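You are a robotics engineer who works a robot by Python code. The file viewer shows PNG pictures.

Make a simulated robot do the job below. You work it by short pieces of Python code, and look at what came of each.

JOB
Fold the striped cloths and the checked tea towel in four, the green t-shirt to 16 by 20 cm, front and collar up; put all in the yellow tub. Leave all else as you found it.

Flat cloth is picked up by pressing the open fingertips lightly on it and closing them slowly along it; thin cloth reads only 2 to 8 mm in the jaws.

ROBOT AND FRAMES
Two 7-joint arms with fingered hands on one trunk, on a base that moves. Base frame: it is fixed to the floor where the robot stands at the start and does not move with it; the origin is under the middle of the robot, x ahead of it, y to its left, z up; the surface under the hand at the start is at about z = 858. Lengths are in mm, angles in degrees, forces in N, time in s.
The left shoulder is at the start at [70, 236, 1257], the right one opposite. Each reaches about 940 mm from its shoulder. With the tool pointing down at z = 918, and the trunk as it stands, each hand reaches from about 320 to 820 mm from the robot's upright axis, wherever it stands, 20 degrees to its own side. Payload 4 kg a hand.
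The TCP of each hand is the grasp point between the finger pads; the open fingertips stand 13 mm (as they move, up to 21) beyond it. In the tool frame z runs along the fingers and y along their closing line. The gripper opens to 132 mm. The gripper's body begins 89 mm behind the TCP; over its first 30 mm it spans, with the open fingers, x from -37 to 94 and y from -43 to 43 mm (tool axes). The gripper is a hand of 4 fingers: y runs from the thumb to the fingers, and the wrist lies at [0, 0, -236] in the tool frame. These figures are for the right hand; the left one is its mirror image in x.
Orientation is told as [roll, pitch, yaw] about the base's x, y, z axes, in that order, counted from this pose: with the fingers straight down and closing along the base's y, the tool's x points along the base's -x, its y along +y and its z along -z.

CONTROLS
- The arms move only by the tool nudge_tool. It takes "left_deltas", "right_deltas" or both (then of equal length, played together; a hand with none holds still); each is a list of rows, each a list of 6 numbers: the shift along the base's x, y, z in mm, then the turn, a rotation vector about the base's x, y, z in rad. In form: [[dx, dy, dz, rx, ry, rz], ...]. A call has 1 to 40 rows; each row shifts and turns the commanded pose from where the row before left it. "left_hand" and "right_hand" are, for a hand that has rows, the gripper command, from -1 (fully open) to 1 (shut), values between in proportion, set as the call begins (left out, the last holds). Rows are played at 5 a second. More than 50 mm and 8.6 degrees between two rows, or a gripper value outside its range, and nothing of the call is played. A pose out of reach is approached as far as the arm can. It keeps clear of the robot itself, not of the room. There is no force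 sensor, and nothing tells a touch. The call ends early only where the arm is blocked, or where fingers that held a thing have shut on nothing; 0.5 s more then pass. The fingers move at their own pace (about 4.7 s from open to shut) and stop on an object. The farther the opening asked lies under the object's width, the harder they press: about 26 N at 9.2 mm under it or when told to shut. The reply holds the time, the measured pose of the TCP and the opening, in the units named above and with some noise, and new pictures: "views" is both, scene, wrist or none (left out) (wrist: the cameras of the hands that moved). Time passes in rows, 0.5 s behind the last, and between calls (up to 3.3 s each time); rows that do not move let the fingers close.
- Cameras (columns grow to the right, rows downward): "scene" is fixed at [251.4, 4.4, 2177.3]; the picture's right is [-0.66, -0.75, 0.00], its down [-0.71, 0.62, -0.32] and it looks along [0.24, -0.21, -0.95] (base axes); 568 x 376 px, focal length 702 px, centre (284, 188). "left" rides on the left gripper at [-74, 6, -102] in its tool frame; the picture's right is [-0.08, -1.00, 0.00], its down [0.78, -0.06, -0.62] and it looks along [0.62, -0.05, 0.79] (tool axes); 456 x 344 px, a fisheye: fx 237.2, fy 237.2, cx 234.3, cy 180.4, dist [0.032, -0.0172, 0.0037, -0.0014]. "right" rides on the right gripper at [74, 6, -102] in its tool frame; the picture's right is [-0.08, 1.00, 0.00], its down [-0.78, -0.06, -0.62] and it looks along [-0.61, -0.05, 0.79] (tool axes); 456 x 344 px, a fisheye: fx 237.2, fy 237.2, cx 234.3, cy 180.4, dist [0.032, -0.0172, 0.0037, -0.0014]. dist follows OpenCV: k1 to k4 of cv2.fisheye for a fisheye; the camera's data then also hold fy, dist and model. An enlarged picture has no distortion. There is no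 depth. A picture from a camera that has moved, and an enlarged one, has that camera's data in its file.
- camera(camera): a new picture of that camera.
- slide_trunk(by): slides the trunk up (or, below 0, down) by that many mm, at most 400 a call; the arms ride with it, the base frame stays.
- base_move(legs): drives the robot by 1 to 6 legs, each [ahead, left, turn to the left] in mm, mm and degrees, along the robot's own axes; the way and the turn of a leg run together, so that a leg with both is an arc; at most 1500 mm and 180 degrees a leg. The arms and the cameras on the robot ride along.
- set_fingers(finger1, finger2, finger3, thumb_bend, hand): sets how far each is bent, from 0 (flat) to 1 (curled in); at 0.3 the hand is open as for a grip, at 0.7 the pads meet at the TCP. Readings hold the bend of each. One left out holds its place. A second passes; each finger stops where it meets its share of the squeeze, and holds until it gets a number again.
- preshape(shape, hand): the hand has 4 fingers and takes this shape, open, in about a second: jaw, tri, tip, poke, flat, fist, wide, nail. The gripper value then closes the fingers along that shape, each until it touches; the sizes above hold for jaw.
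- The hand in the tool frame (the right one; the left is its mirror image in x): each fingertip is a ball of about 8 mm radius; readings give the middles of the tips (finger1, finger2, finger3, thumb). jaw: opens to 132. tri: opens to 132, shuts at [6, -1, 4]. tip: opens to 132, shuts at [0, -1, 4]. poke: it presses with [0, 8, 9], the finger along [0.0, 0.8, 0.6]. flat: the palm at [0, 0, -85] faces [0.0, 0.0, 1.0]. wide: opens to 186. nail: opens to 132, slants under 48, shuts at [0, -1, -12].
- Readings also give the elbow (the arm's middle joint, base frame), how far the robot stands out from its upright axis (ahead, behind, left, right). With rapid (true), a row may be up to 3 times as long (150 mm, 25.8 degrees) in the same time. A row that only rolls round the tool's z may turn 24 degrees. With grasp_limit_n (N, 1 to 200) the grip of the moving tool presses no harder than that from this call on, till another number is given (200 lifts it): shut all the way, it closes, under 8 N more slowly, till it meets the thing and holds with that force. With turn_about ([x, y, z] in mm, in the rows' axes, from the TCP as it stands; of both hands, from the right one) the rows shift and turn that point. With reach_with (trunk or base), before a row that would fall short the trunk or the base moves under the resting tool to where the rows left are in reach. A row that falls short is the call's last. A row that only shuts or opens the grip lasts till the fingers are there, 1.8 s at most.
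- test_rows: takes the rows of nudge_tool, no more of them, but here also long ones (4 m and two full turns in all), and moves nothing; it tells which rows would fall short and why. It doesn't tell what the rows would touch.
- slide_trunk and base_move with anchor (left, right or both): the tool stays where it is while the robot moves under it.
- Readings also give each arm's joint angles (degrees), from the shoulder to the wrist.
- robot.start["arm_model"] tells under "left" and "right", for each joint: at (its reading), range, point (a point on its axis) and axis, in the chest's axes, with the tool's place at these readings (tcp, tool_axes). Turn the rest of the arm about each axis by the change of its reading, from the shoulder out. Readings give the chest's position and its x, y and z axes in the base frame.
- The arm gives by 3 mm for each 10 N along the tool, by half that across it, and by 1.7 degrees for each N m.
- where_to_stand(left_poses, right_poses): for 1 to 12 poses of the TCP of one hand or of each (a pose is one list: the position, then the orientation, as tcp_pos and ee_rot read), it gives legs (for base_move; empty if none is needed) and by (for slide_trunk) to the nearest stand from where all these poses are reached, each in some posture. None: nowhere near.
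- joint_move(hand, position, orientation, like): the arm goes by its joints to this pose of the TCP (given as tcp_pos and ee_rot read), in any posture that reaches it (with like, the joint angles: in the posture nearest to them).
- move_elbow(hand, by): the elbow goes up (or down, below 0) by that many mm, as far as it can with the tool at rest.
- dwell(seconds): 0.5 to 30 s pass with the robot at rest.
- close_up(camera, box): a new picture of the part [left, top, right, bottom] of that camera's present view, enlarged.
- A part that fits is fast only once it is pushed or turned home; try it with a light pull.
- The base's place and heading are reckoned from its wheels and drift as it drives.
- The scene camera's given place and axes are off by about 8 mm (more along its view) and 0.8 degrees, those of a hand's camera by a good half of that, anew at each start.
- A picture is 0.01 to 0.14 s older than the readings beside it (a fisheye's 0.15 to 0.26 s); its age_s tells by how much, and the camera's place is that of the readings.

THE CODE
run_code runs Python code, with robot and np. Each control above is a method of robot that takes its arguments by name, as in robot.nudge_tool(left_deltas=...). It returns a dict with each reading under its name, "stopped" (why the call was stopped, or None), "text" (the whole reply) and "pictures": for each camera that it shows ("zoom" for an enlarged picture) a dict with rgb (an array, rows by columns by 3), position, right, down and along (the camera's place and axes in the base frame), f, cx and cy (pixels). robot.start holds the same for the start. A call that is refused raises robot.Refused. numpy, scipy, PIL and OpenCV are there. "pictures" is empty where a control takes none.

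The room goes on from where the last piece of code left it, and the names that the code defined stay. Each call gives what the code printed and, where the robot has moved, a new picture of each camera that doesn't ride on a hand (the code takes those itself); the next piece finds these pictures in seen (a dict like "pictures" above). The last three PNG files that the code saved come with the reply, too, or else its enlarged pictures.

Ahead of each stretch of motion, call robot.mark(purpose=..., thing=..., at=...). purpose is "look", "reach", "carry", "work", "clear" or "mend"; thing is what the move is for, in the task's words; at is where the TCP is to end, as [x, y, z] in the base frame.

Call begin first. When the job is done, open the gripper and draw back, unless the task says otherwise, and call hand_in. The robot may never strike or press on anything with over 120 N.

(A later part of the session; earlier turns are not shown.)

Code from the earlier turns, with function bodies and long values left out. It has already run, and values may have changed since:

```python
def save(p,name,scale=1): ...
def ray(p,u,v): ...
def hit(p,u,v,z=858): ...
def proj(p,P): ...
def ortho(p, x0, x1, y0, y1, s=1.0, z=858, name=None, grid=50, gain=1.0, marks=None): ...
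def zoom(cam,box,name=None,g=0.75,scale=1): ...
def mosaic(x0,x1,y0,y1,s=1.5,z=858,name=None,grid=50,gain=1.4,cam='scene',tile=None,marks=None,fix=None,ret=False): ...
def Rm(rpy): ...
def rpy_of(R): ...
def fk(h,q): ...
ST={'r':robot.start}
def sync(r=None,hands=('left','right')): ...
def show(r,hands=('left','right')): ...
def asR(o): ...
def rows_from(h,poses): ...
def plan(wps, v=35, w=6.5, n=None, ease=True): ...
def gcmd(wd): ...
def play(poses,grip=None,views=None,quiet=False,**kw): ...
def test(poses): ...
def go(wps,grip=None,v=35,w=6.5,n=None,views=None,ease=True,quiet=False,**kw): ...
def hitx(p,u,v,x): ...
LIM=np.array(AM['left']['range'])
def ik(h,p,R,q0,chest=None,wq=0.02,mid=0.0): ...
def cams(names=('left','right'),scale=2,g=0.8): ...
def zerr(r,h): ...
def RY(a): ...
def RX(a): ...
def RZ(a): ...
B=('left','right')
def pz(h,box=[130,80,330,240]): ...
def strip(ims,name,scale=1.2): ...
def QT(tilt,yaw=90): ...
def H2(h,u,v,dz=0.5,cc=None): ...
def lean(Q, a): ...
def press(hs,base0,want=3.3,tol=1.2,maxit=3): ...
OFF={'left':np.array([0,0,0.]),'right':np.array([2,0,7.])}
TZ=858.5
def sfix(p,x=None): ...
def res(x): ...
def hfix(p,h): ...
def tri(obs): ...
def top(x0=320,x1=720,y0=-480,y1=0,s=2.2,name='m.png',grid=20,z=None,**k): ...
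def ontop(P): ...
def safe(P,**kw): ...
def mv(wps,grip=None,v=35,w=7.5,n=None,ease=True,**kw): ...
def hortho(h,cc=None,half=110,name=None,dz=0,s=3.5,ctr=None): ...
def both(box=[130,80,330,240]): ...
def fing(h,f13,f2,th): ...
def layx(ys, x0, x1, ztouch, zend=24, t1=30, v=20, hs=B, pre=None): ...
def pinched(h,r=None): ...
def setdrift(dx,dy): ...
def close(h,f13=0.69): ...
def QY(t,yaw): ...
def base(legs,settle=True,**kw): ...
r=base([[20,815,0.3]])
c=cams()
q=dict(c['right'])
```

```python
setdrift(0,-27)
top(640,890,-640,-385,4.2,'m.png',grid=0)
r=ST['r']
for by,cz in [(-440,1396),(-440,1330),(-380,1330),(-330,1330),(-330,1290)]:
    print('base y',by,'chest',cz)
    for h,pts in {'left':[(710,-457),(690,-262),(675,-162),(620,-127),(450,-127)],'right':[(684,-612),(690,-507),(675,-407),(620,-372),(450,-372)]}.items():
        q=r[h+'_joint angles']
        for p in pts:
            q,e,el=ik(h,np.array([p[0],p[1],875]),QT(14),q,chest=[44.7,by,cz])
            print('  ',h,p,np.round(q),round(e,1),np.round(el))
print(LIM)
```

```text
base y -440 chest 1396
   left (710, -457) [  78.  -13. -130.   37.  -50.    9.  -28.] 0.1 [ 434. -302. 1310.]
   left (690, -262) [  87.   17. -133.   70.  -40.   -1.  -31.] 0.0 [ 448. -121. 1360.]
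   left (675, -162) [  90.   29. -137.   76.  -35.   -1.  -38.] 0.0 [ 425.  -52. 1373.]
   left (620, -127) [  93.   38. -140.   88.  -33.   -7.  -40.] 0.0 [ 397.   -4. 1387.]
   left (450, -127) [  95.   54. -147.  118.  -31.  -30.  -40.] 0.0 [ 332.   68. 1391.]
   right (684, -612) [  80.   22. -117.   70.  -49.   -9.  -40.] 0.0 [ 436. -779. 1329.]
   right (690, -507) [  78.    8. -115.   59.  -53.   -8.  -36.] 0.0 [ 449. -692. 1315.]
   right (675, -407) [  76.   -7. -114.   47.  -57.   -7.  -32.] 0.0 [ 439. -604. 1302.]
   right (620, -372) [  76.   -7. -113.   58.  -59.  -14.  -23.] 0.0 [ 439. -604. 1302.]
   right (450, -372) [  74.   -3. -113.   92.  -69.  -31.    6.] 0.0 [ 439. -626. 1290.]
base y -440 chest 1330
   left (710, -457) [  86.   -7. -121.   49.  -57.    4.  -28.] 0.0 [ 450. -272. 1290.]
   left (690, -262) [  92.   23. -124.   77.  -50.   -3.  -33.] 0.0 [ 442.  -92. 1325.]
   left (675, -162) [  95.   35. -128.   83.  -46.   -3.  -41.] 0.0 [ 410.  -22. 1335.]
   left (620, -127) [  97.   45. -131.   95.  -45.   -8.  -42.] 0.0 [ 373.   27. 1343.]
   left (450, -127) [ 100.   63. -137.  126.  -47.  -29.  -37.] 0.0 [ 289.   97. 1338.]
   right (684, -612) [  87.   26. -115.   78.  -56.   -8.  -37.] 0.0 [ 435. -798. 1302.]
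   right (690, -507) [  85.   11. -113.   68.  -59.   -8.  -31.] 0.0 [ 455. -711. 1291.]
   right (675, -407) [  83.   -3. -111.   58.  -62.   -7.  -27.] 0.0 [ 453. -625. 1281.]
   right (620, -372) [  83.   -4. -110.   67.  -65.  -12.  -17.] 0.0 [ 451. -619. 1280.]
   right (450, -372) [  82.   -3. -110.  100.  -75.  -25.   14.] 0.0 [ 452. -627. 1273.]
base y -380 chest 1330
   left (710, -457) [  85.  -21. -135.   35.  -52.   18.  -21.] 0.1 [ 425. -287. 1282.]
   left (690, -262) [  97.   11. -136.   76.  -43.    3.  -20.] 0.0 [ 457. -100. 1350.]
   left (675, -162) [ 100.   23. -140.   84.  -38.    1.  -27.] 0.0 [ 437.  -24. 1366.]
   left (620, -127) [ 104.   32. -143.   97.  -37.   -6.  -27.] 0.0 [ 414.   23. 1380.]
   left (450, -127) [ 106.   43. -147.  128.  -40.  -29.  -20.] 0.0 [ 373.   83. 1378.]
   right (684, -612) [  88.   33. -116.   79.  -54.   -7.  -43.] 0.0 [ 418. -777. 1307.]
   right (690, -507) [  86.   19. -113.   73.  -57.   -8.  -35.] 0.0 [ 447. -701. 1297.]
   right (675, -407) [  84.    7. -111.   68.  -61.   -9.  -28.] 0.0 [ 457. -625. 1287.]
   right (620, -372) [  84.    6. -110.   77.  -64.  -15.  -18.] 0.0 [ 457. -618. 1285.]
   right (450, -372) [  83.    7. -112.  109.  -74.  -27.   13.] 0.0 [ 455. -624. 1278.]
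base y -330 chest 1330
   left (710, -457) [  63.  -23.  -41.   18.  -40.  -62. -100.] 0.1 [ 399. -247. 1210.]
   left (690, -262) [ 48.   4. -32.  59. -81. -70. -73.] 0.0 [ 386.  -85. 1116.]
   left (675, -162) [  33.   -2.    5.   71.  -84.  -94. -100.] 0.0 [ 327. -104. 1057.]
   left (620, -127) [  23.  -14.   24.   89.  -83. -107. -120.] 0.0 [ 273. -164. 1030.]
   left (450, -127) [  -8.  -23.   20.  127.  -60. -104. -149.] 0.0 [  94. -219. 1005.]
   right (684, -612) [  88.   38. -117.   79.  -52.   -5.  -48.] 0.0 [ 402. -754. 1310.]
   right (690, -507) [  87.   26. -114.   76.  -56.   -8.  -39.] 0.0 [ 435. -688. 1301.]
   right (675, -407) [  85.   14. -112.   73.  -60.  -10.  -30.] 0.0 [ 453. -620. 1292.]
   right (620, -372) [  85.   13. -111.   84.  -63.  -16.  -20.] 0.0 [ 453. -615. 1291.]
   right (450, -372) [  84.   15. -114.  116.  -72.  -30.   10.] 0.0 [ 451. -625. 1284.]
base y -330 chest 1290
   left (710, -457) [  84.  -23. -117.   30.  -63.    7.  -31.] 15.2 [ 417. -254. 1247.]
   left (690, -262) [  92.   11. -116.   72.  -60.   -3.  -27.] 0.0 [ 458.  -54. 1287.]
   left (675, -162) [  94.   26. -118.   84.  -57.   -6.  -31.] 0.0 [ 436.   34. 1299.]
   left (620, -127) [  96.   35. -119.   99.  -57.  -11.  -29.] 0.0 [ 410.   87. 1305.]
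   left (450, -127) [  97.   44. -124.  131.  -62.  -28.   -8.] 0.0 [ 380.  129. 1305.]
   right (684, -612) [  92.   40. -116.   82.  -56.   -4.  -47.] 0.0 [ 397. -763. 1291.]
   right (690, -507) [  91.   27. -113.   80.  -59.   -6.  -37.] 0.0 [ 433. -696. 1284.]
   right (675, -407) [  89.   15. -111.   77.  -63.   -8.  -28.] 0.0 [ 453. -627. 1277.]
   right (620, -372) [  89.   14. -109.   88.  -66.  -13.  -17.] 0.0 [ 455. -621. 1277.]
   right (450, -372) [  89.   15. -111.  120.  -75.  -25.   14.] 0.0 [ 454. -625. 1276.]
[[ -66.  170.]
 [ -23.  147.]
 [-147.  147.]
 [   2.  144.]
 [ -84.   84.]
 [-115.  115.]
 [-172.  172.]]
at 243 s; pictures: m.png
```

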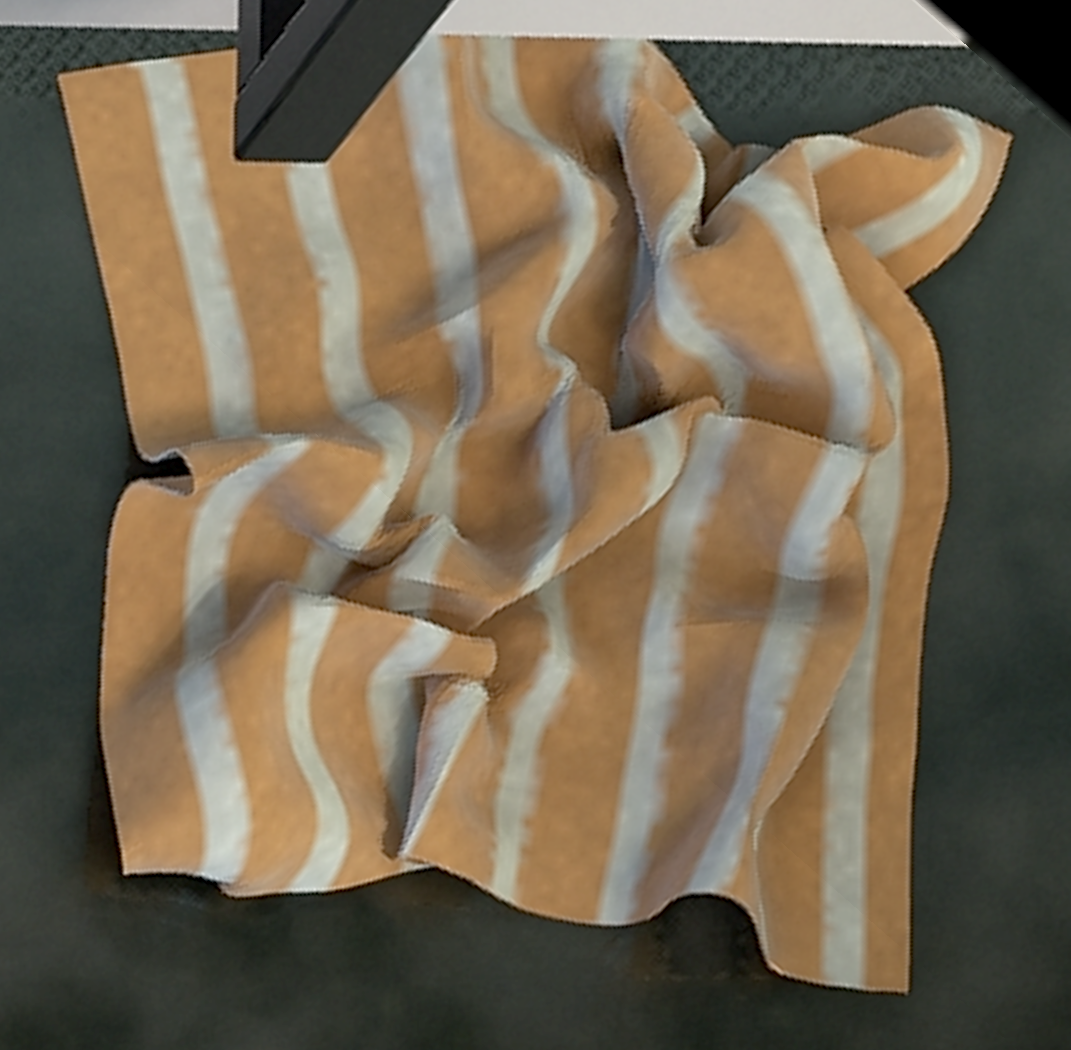

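```python
robot.mark(purpose="reach",thing="orange striped cloth, near corners",at=[710,-457,875])
r=mv({'left':[([705,-452,1000],QT(14))],'right':[([680,-612,1007],QT(14))]},grip={'left':14,'right':14},v=42)
r=robot.slide_trunk(by=-66); ST['r']=r; sync(r); show(r)
c=cams()
hortho('left',half=90);hortho('right',half=90)
```

```text
t 246.0 stopped: None base [41.8, -439.5, -0.6] chest z 1394.7
  left [704.6, -450.8, 999.4] [-13.8, -0.2, 90.1] w 12.8 err [-0.4  1.2 -0.6] elb [ 460. -237. 1390.] q [  91.    0. -112.   60.  -65.   -1.  -27.]
  right [679.8, -611.2, 1006.9] [-14.0, 0.0, 90.1] w 13.9 err [-0.2  0.8 -0.1] elb [ 426. -814. 1405.] q [  94.   28. -111.   85.  -63.   -7.  -34.]
t 247.4 stopped: None base [41.8, -439.5, -0.6] chest z 1328.2
  left [705.1, -450.9, 935.0] [-13.9, -0.2, 90.1] w 12.8 err [0. 0. 0.] elb [ 460. -237. 1327.] q [  92.   -0. -113.   60.  -64.   -0.  -26.]
  right [679.3, -611.2, 941.2] [-14.0, 0.0, 90.0] w 13.9 err [0. 0. 0.] elb [ 426. -813. 1341.] q [  94.   28. -112.   85.  -63.   -6.  -34.]
at 247 s; pictures: scene, c.png, o_left.png, o_right.png
```

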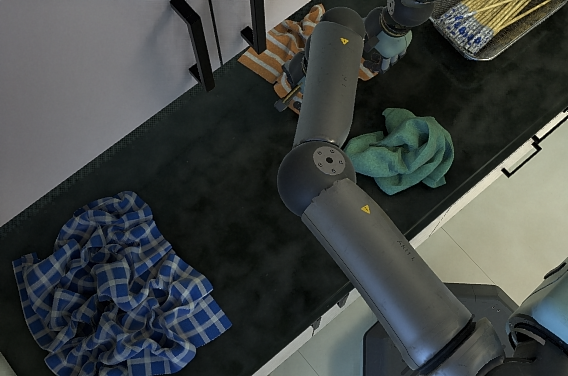

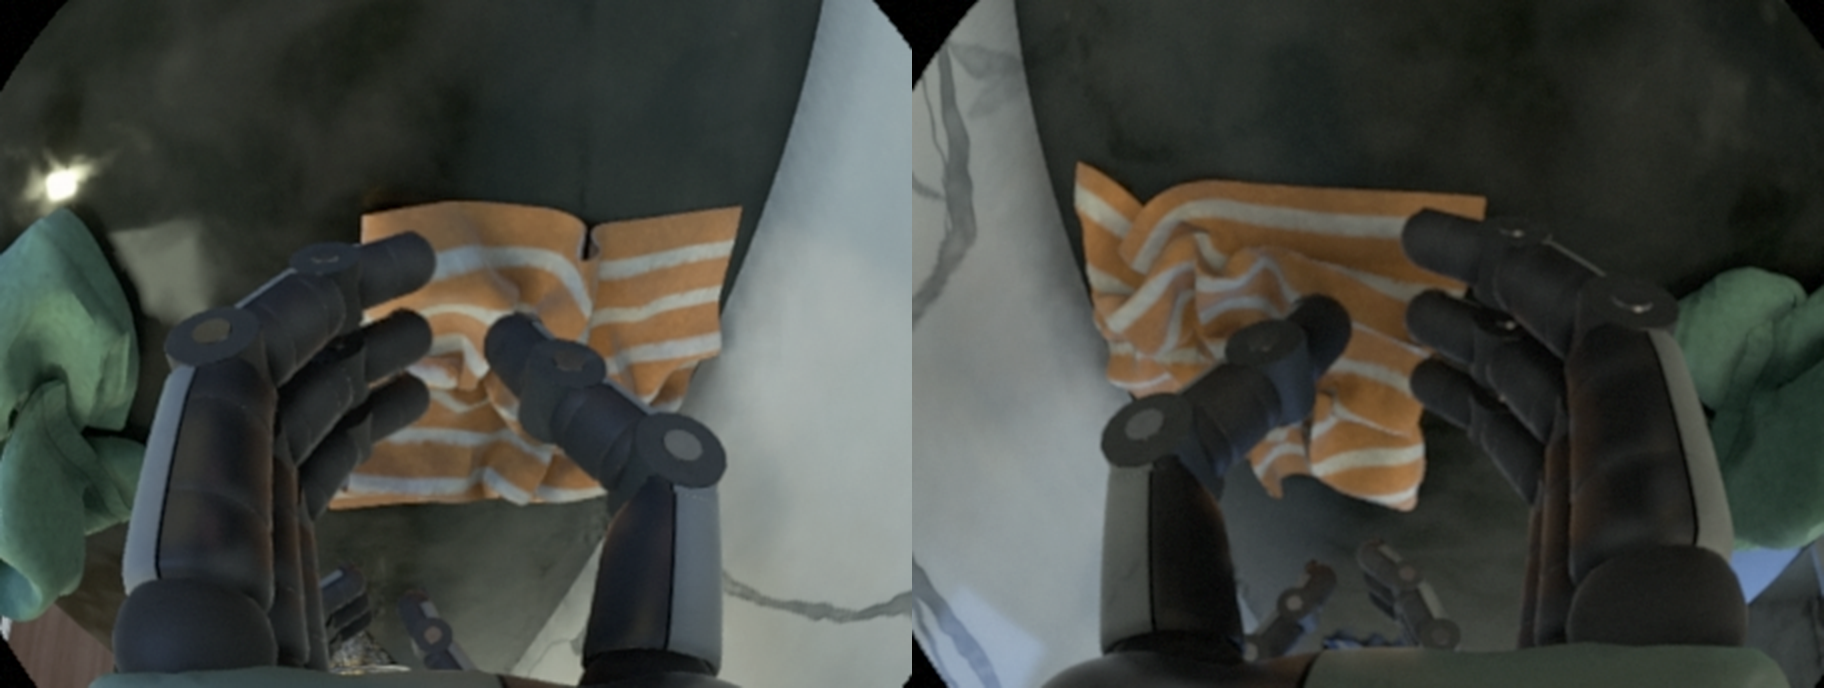

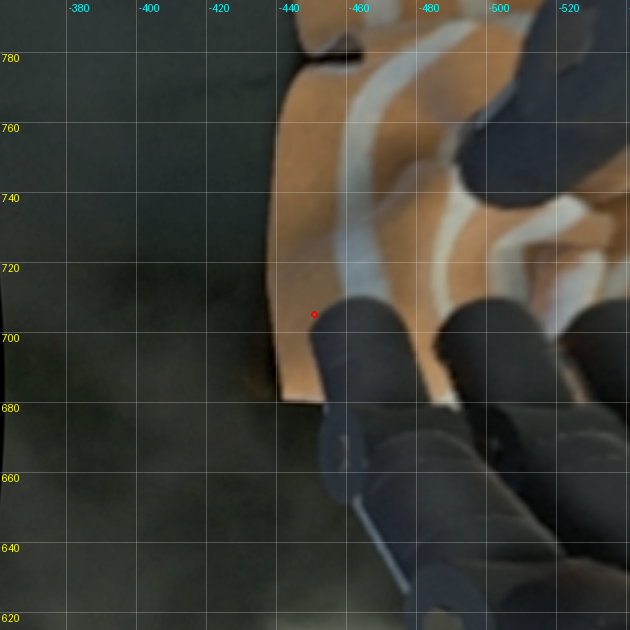

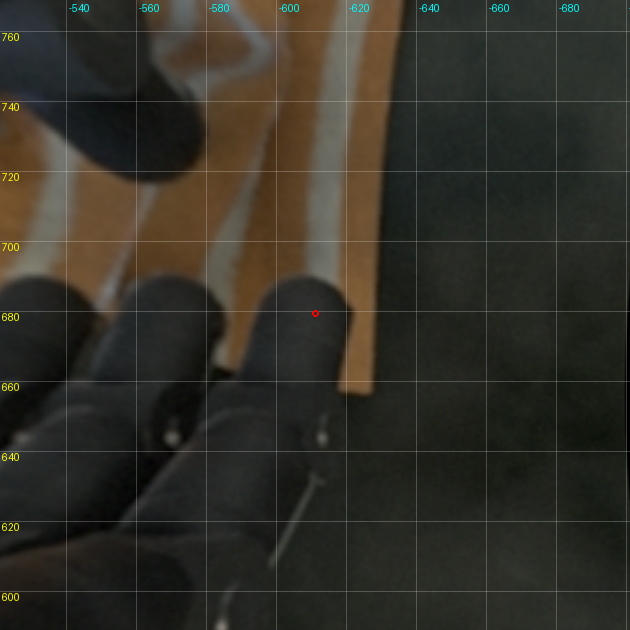

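```python
r=mv({'left':[([708,-451,895],QT(14)),([708,-451,872],None)],'right':[([684,-620,901],QT(14)),([684,-620,878.5],None)]},v=22)
c=cams()
```

```text
t 248.8 stopped: None base [41.8, -439.5, -0.6] chest z 1328.6
  left [707.4, -451.2, 873.7] [-14.2, 0.2, 90.0] w 13.0 err [-0.6 -0.2  1.7] elb [ 456. -251. 1286.] q [  85.   -3. -116.   53.  -59.   -1.  -29.]
  right [683.8, -619.4, 879.9] [-14.1, -0.1, 90.1] w 14.1 err [-0.2  0.6  1.4] elb [ 428. -806. 1305.] q [  88.   26. -114.   79.  -56.   -8.  -38.]
at 249 s; pictures: scene, c.png
```

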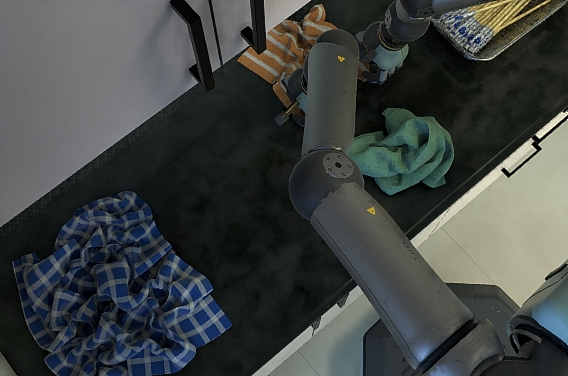

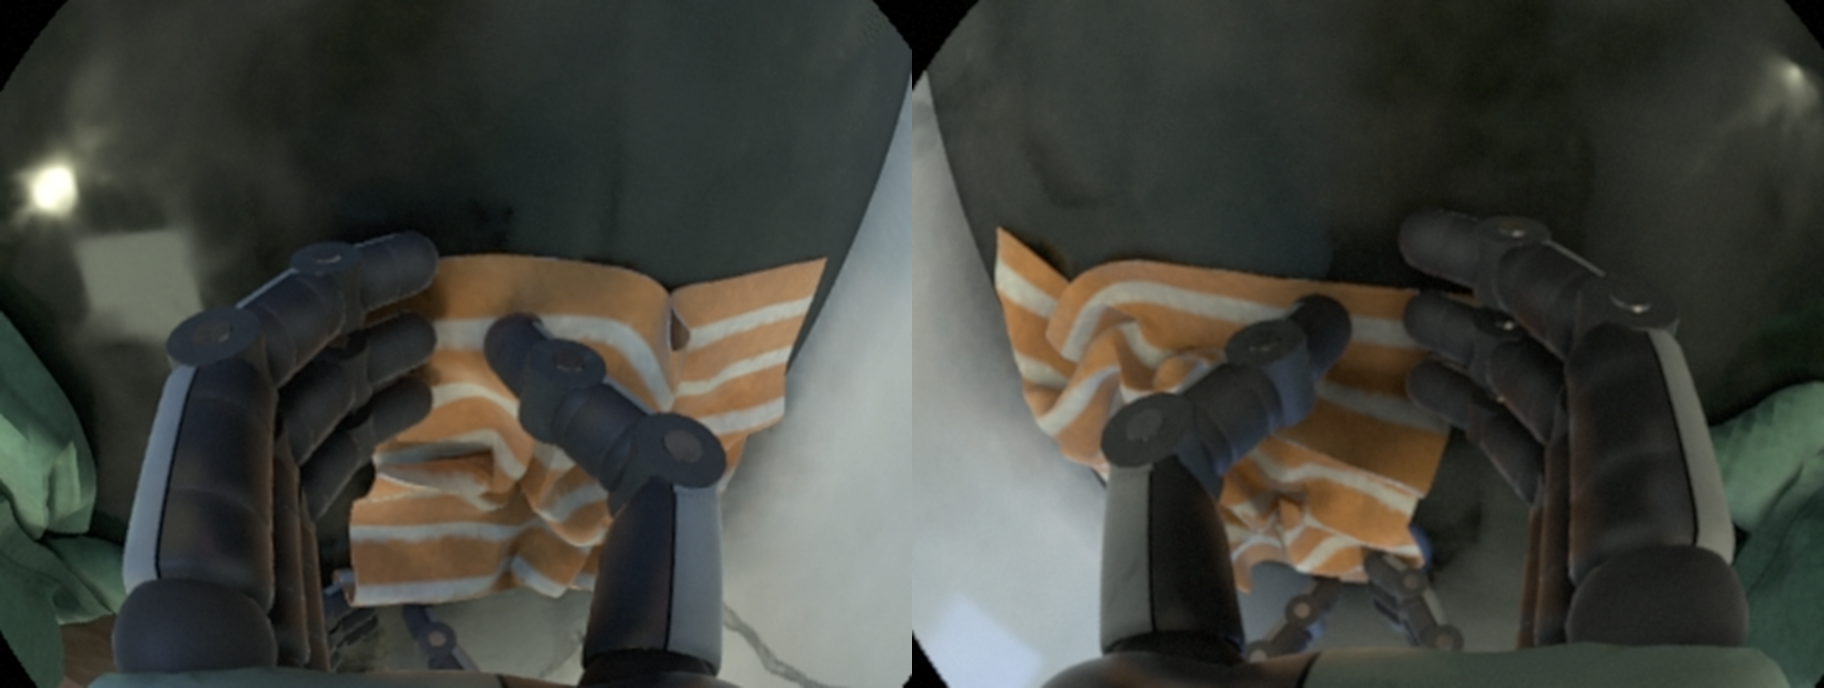

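```python
robot.mark(purpose="work",thing="orange striped cloth: spread it and draw it to the free part of the counter",at=[450,-125,874])
r=mv({'left':[([706,-446,871],None),([688,-385,871],None),([680,-270,871],None)],'right':[([684,-620,877.5],None),([686,-608,877.5],None),([684,-500,877.5],None)]},v=20)
c=cams()
```

```text
t 251.5 stopped: None base [41.8, -439.5, -0.6] chest z 1329.4
  left [680.6, -271.7, 875.4] [-14.3, 0.5, 90.0] w 12.6 err [ 0.6 -1.7  4.4] elb [ 439.  -78. 1312.] q [  90.   26. -118.   81.  -54.   -8.  -34.]
  right [685.0, -499.5, 880.5] [-14.0, -0.1, 90.0] w 13.2 err [1.  0.5 3. ] elb [ 451. -711. 1291.] q [  85.   10. -111.   69.  -61.   -9.  -31.]
at 251 s; pictures: scene, c.png
```

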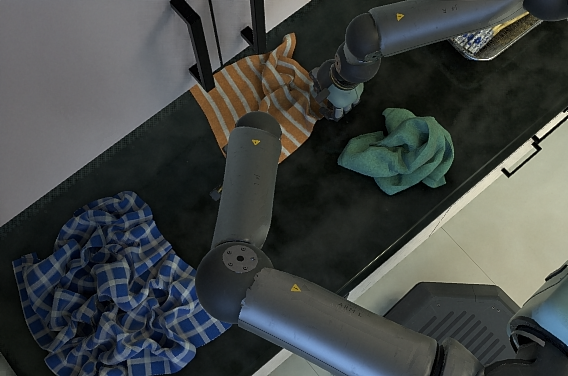

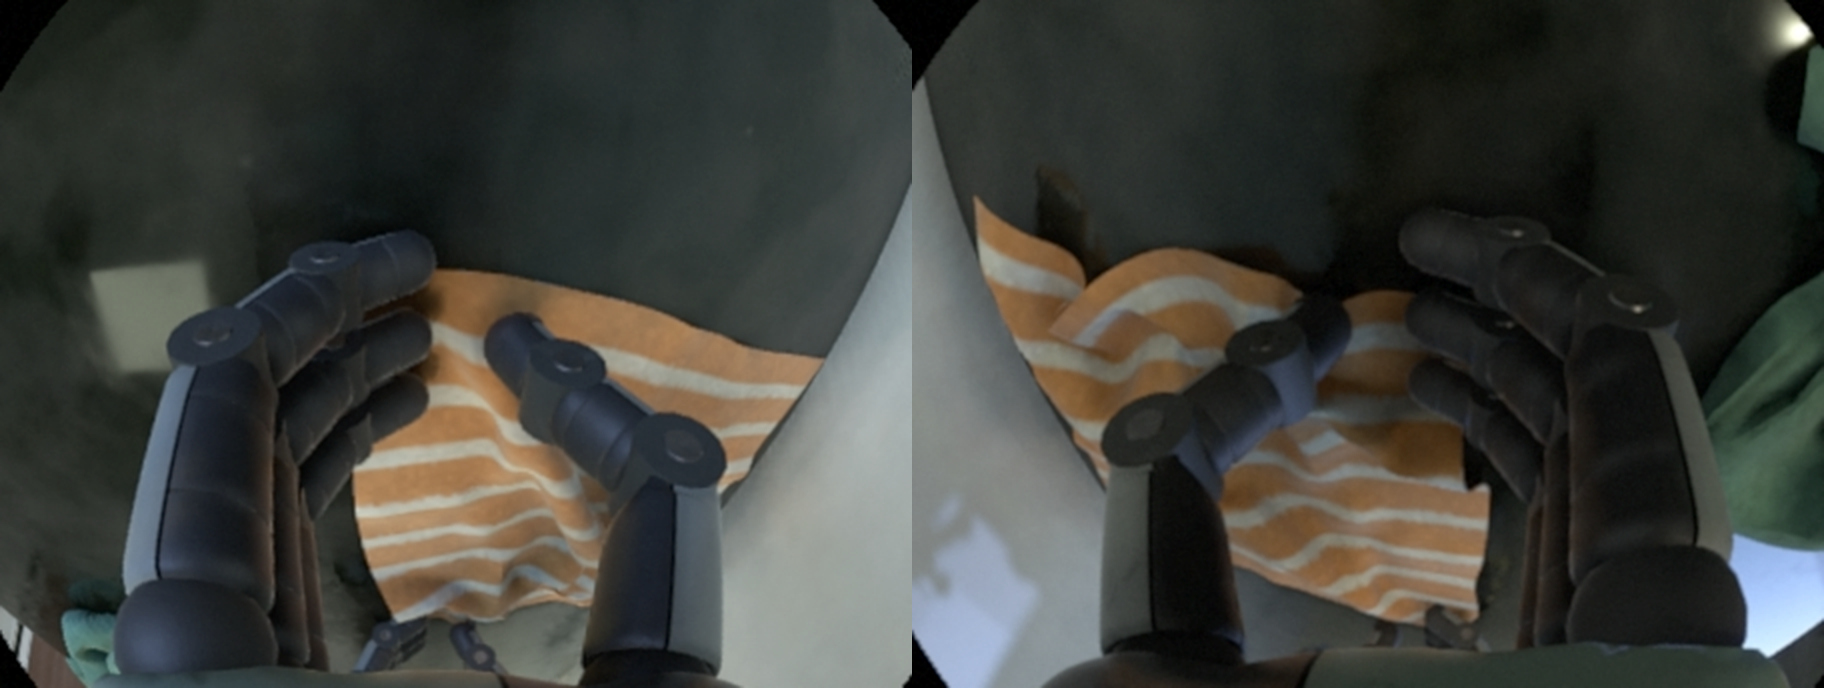

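```python
r=mv({'left':[([668,-175,872],None),([620,-130,872],None),([520,-122,872],None),([468,-122,872],None)],'right':[([672,-412,878],None),([622,-370,878],None),([521,-365,878],None),([469,-365,878],None)]},v=22)
c=cams()
top(400,820,-460,-20,2.2)
```

```text
t 255.2 stopped: None base [41.8, -439.5, -0.6] chest z 1330.4
  left [470.3, -121.3, 875.4] [-14.7, 0.4, 90.0] w 12.8 err [2.3 0.7 3.4] elb [ 275.  106. 1315.] q [  91.   68. -123.  124.  -51.  -28.  -41.]
  right [469.8, -362.9, 880.2] [-14.2, -0.2, 90.0] w 13.9 err [0.8 2.1 2.2] elb [ 449. -621. 1290.] q [  85.   -5. -112.   97.  -72.  -22.   11.]
at 255 s; pictures: scene, c.png, m.png
```

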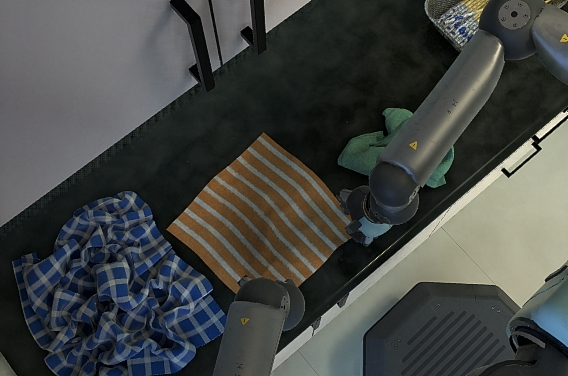

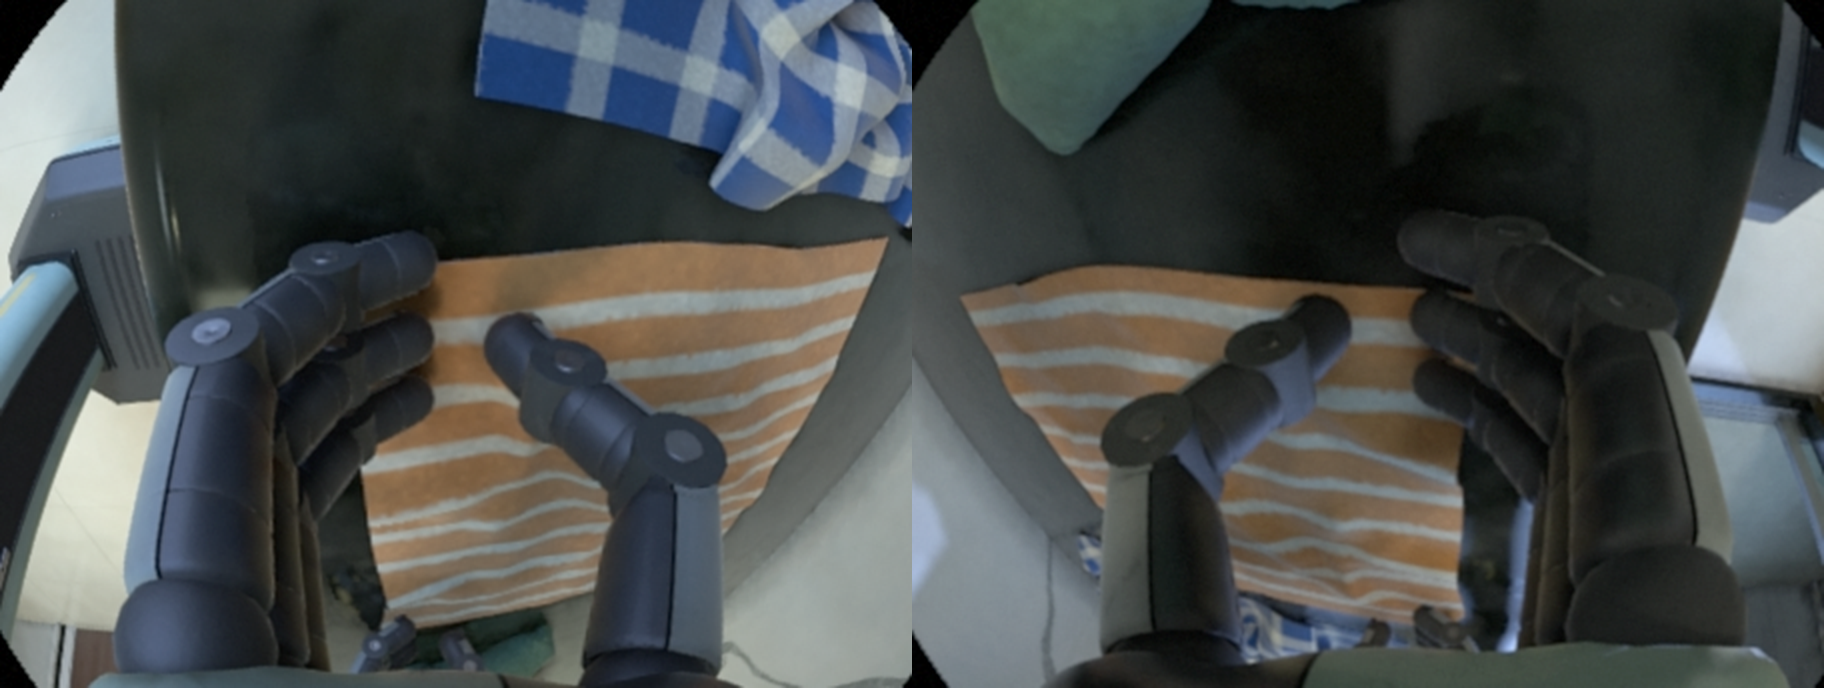

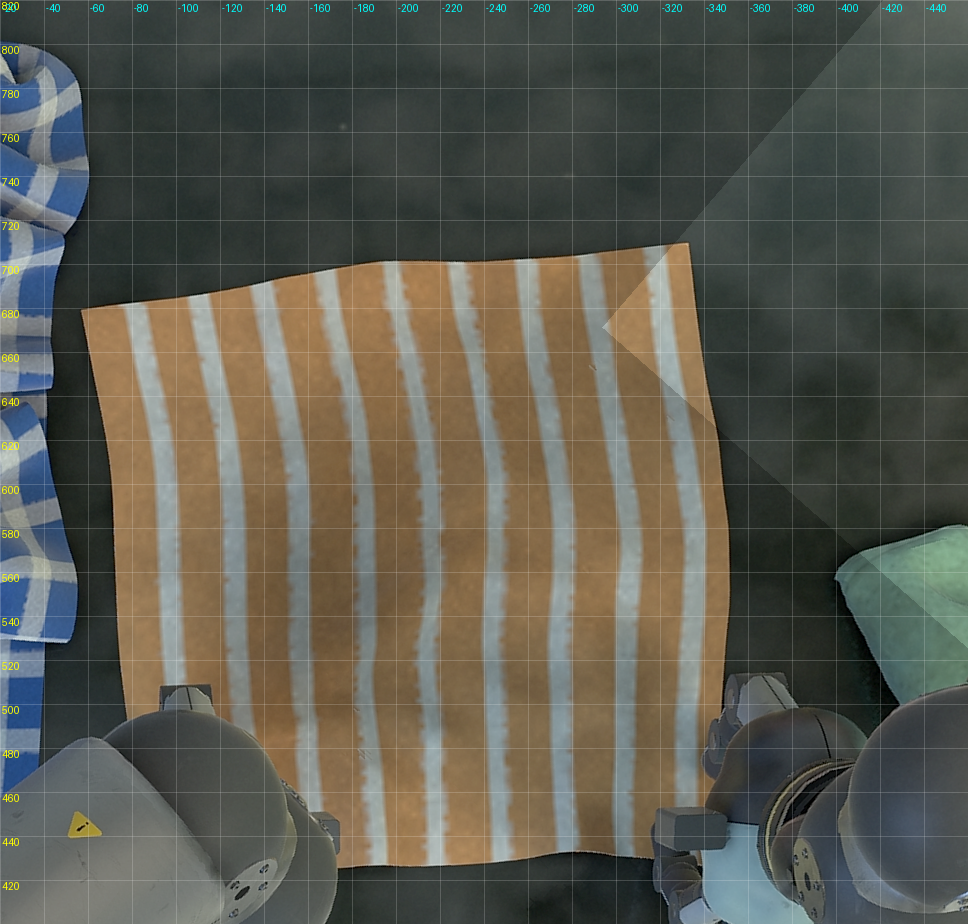

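```python
print('far-left',H2('left',887,238),'towel corner',H2('left',476,96),'near edge',[H2('left',*p) for p in [(360,460),(372,540),(386,622)]], 'left edge',[H2('left',*p) for p in [(440,260),(560,250),(700,241)]])
print('far-right',H2('right',961,296),'near edge',[H2('right',*p) for p in [(1463,430),(1462,520),(1461,615)]],'right edge',[H2('right',*p) for p in [(1410,288),(1250,277),(1110,265)]])
hortho('left',half=150,s=2.8,ctr=np.array([555,-220,0]));hortho('right',half=150,s=2.8,ctr=np.array([555,-250,0]))
```

```text
far-left [687.3 -88.1 859. ] towel corner [470.9 -60.  859. ] near edge [array([ 438. , -181.1,  859. ]), array([ 438.1, -239.1,  859. ]), array([ 437.9, -347.2,  859. ])] left edge [array([ 464.6, -103.7,  859. ]), array([ 499.8, -101.9,  859. ]), array([552.4, -98.2, 859. ])]
far-right [ 715.3 -363.5  866. ] near edge [array([ 447.8, -318.3,  866. ]), array([ 445.6, -262. ,  866. ]), array([ 440.1, -151.9,  866. ])] right edge [array([ 464. , -372.2,  866. ]), array([ 513.7, -373.6,  866. ]), array([ 573.3, -378.2,  866. ])]
at 255 s; pictures: o_left.png, o_right.png
```

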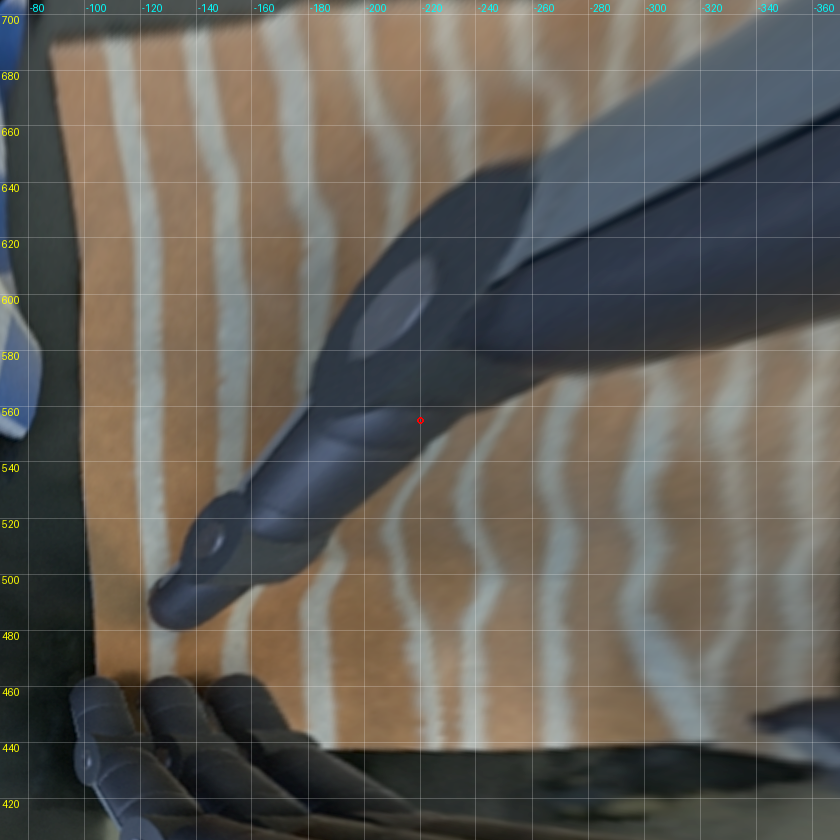

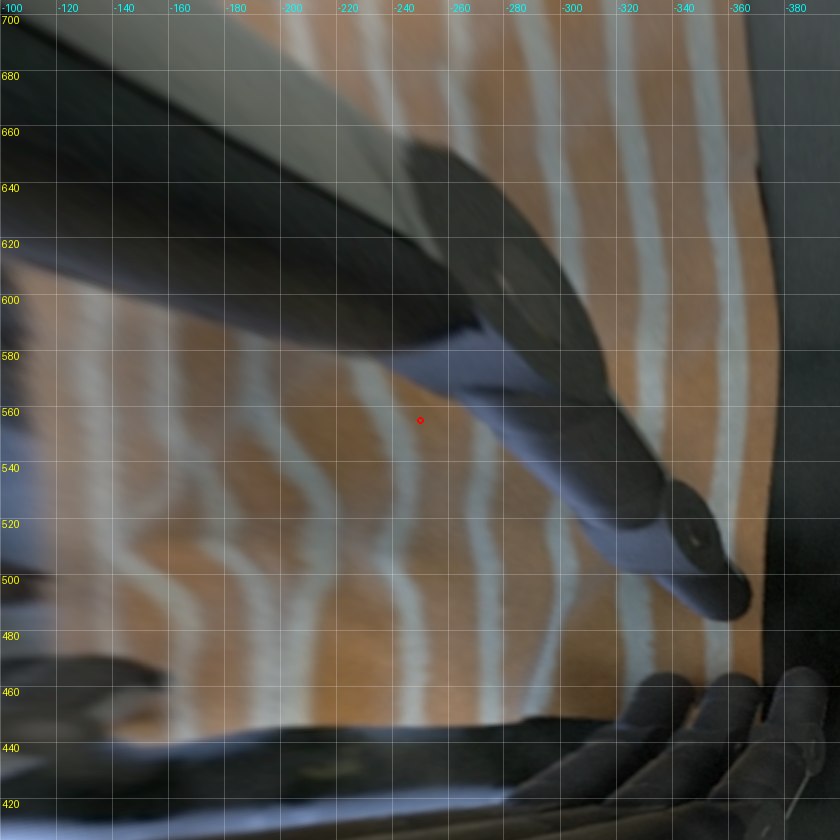

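```python
r=mv({'left':[([442,-113,872.3],None)],'right':[([462,-365,878],None)]},v=12)
robot.mark(purpose="reach",thing="orange striped cloth, middles of the side edges",at=[560,-125,872])
r=mv({'left':[([442,-113,890],None),([520,-120,925],lean(QT(0,93),1.7))],'right':[([462,-365,896],None),([535,-352,931],lean(QT(0,93),1.7))]},grip={'left':46,'right':46},v=30)
c=cams()
top(380,800,-460,-20,2.2)
```

```text
t 256.5 stopped: None base [41.8, -439.5, -0.6] chest z 1330.7
  left [444.2, -112.3, 875.6] [-14.6, 0.4, 90.0] w 13.2 err [2.2 0.7 3.3] elb [ 247.  119. 1310.] q [  88.   72. -121.  127.  -52.  -31.  -44.]
  right [462.7, -363.5, 879.9] [-14.1, -0.2, 90.0] w 13.2 err [0.7 1.5 1.9] elb [ 449. -620. 1289.] q [  85.   -5. -112.   98.  -72.  -22.   12.]
t 258.7 stopped: None base [41.8, -439.5, -0.6] chest z 1330.8
  left [521.2, -119.2, 923.1] [1.7, 0.2, 92.8] w 45.6 err [ 1.2  0.8 -1.9] elb [ 336.   66. 1336.] q [  95.   56. -114.  106.  -71.   -2.  -37.]
  right [536.3, -351.3, 929.9] [1.9, 0.0, 92.9] w 45.1 err [ 1.3  0.7 -1.1] elb [ 449. -608. 1331.] q [  92.   -7. -109.   74.  -72.    8.  -12.]
at 259 s; pictures: scene, c.png, m.png
```

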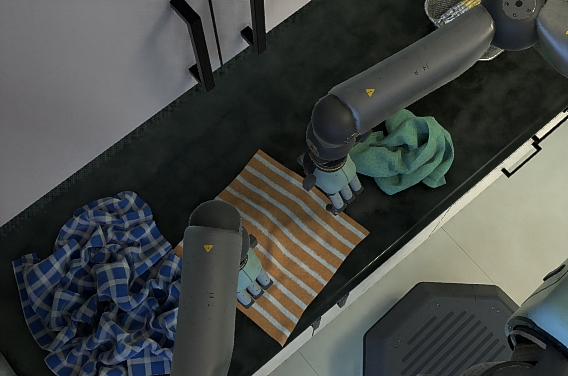

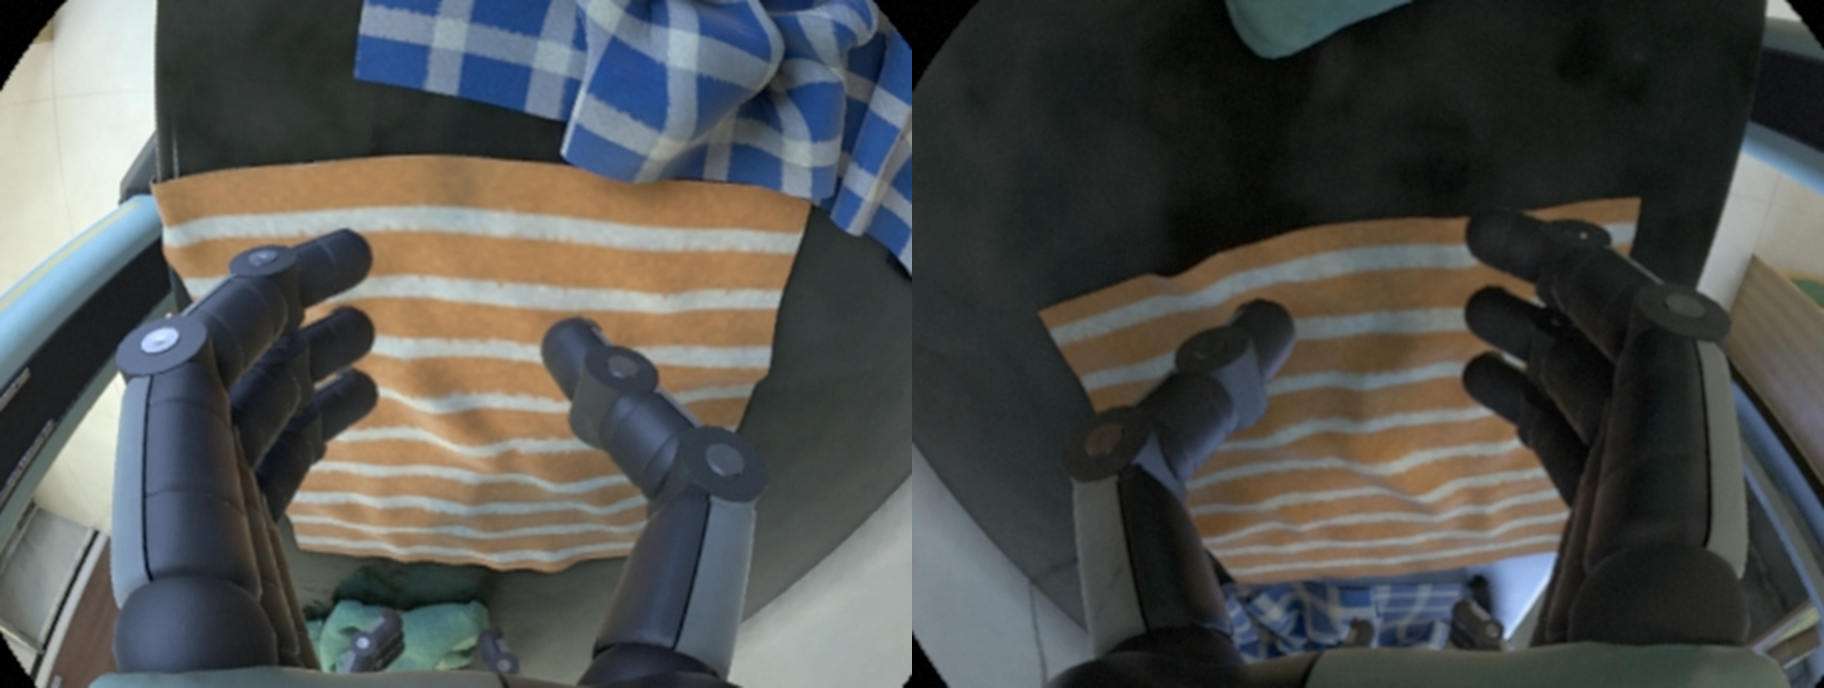

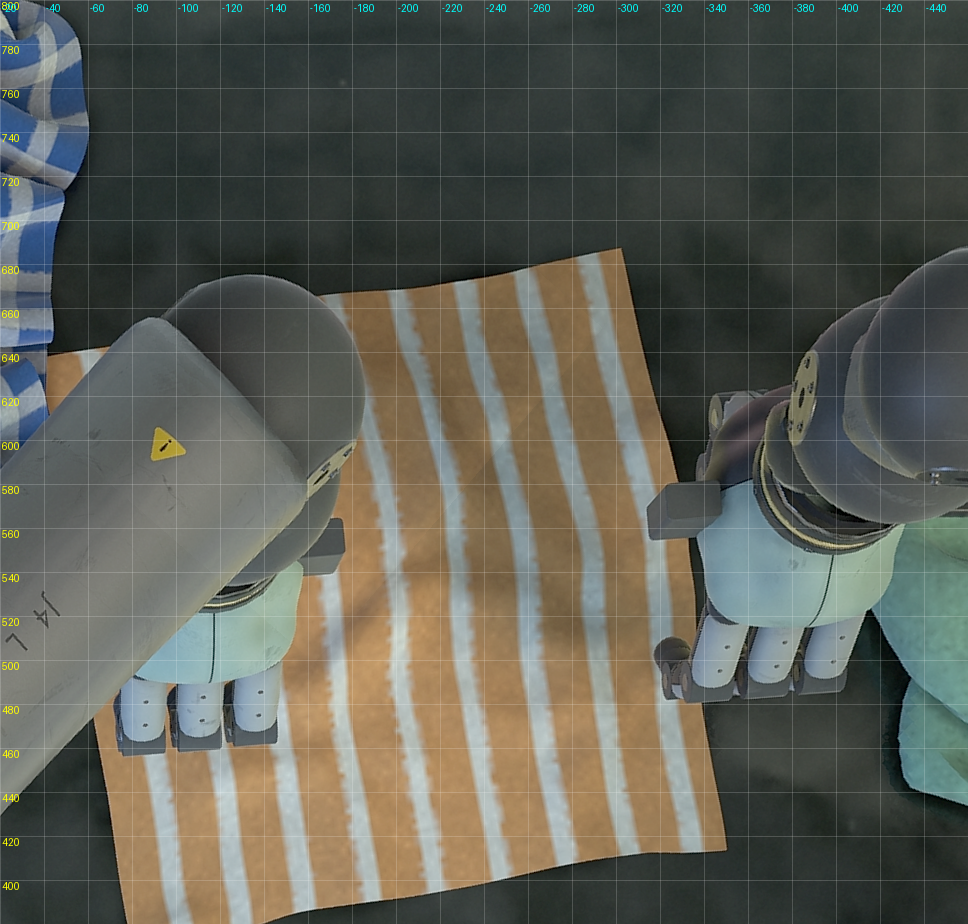

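```python
NL=H2('left',153,184,-4);FL=H2('left',812,203);ML=H2('left',480,156);FR=H2('right',1039,312);NR=H2('right',1640,198);MR=H2('right',1340,225)
print(NL,FL,ML,np.linalg.norm(NL-FL)); print(NR,FR,MR,np.linalg.norm(NR-FR))
print((NL+FL)/2,(NR+FR)/2)
hortho('left',half=160,s=2.6);hortho('right',half=160,s=2.6)
```

```text
[ 383.1 -103.6  854.5] [654.5 -72.  859. ] [518.6 -84.3 859. ] 273.27050700725096
[ 429.8 -372.2  866. ] [ 695.9 -333.4  866. ] [ 548.8 -360.1  866. ] 268.9138337832399
[518.8  -87.8  856.75] [ 562.85 -352.8   866.  ]
at 259 s; pictures: o_left.png, o_right.png
```

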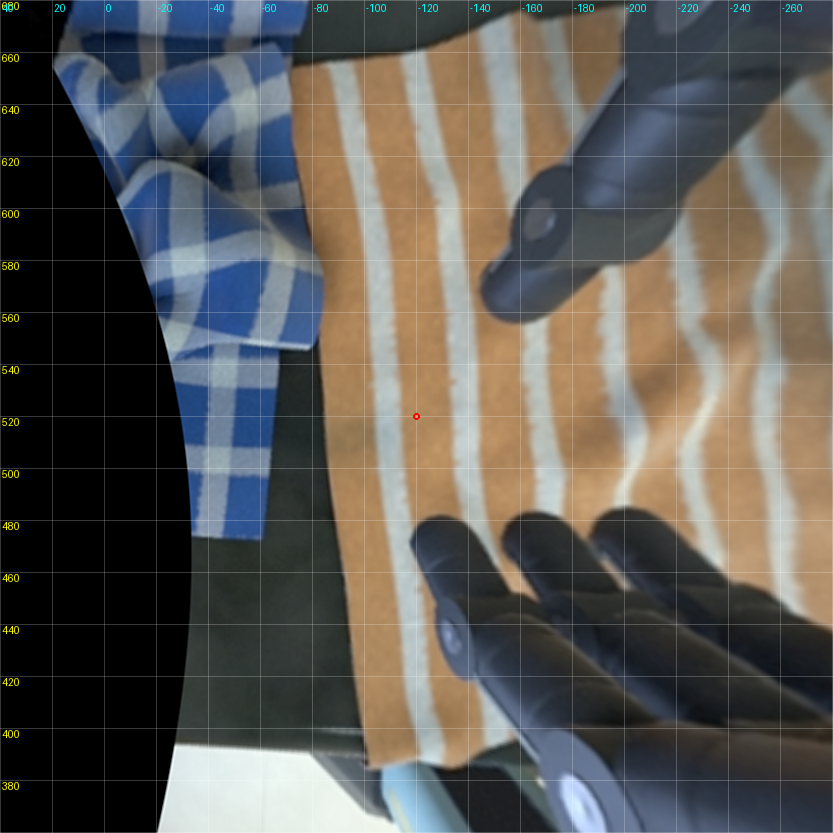

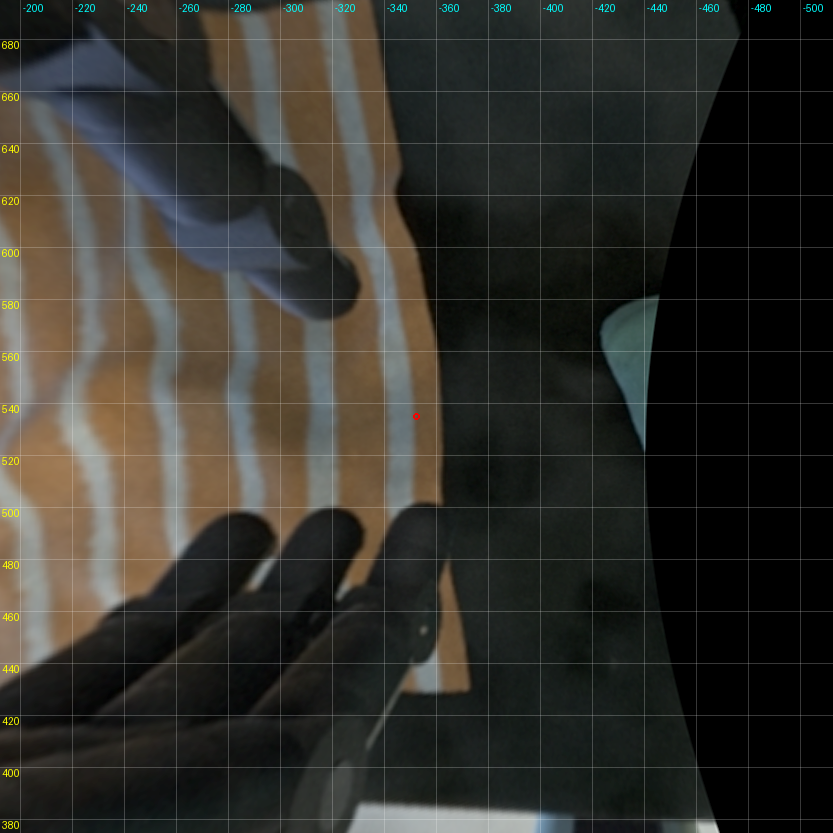

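```python
Q=lean(QT(0,99),1.7)
r=mv({'left':[([523,-112,892],Q),([523,-112,871.2],None)],'right':[([558,-330,898],Q),([558,-330,876],None)]},v=20)
for h in B: print(h,r[h+'_fingertips'],r[h+'_bend'])
c=cams()
```

```text
t 260.2 stopped: None base [41.8, -439.5, -0.6] chest z 1330.2
  left [524.4, -111.6, 872.5] [1.0, 0.1, 99.0] w 46.0 err [1.4 0.4 1.3] elb [ 343.   60. 1315.] q [  90.   54. -116.  101.  -64.   -4.  -35.]
  right [560.0, -329.9, 877.9] [1.2, 0.3, 99.0] w 45.8 err [2.  0.1 1.9] elb [ 435. -560. 1298.] q [  87.  -15. -116.   58.  -67.   11.  -24.]
left [[-23.0, 31.0, 4.5], [-0.6, 30.2, 5.2], [23.0, 30.9, 5.9], [0.4, -31.5, 3.4]] [0.56, 0.56, 0.56, 0.56]
right [[23.0, 31.2, 5.6], [0.4, 31.4, 5.8], [-23.6, 30.5, 4.8], [-0.9, -31.9, 3.0]] [0.56, 0.56, 0.56, 0.56]
at 260 s; pictures: scene, c.png
```

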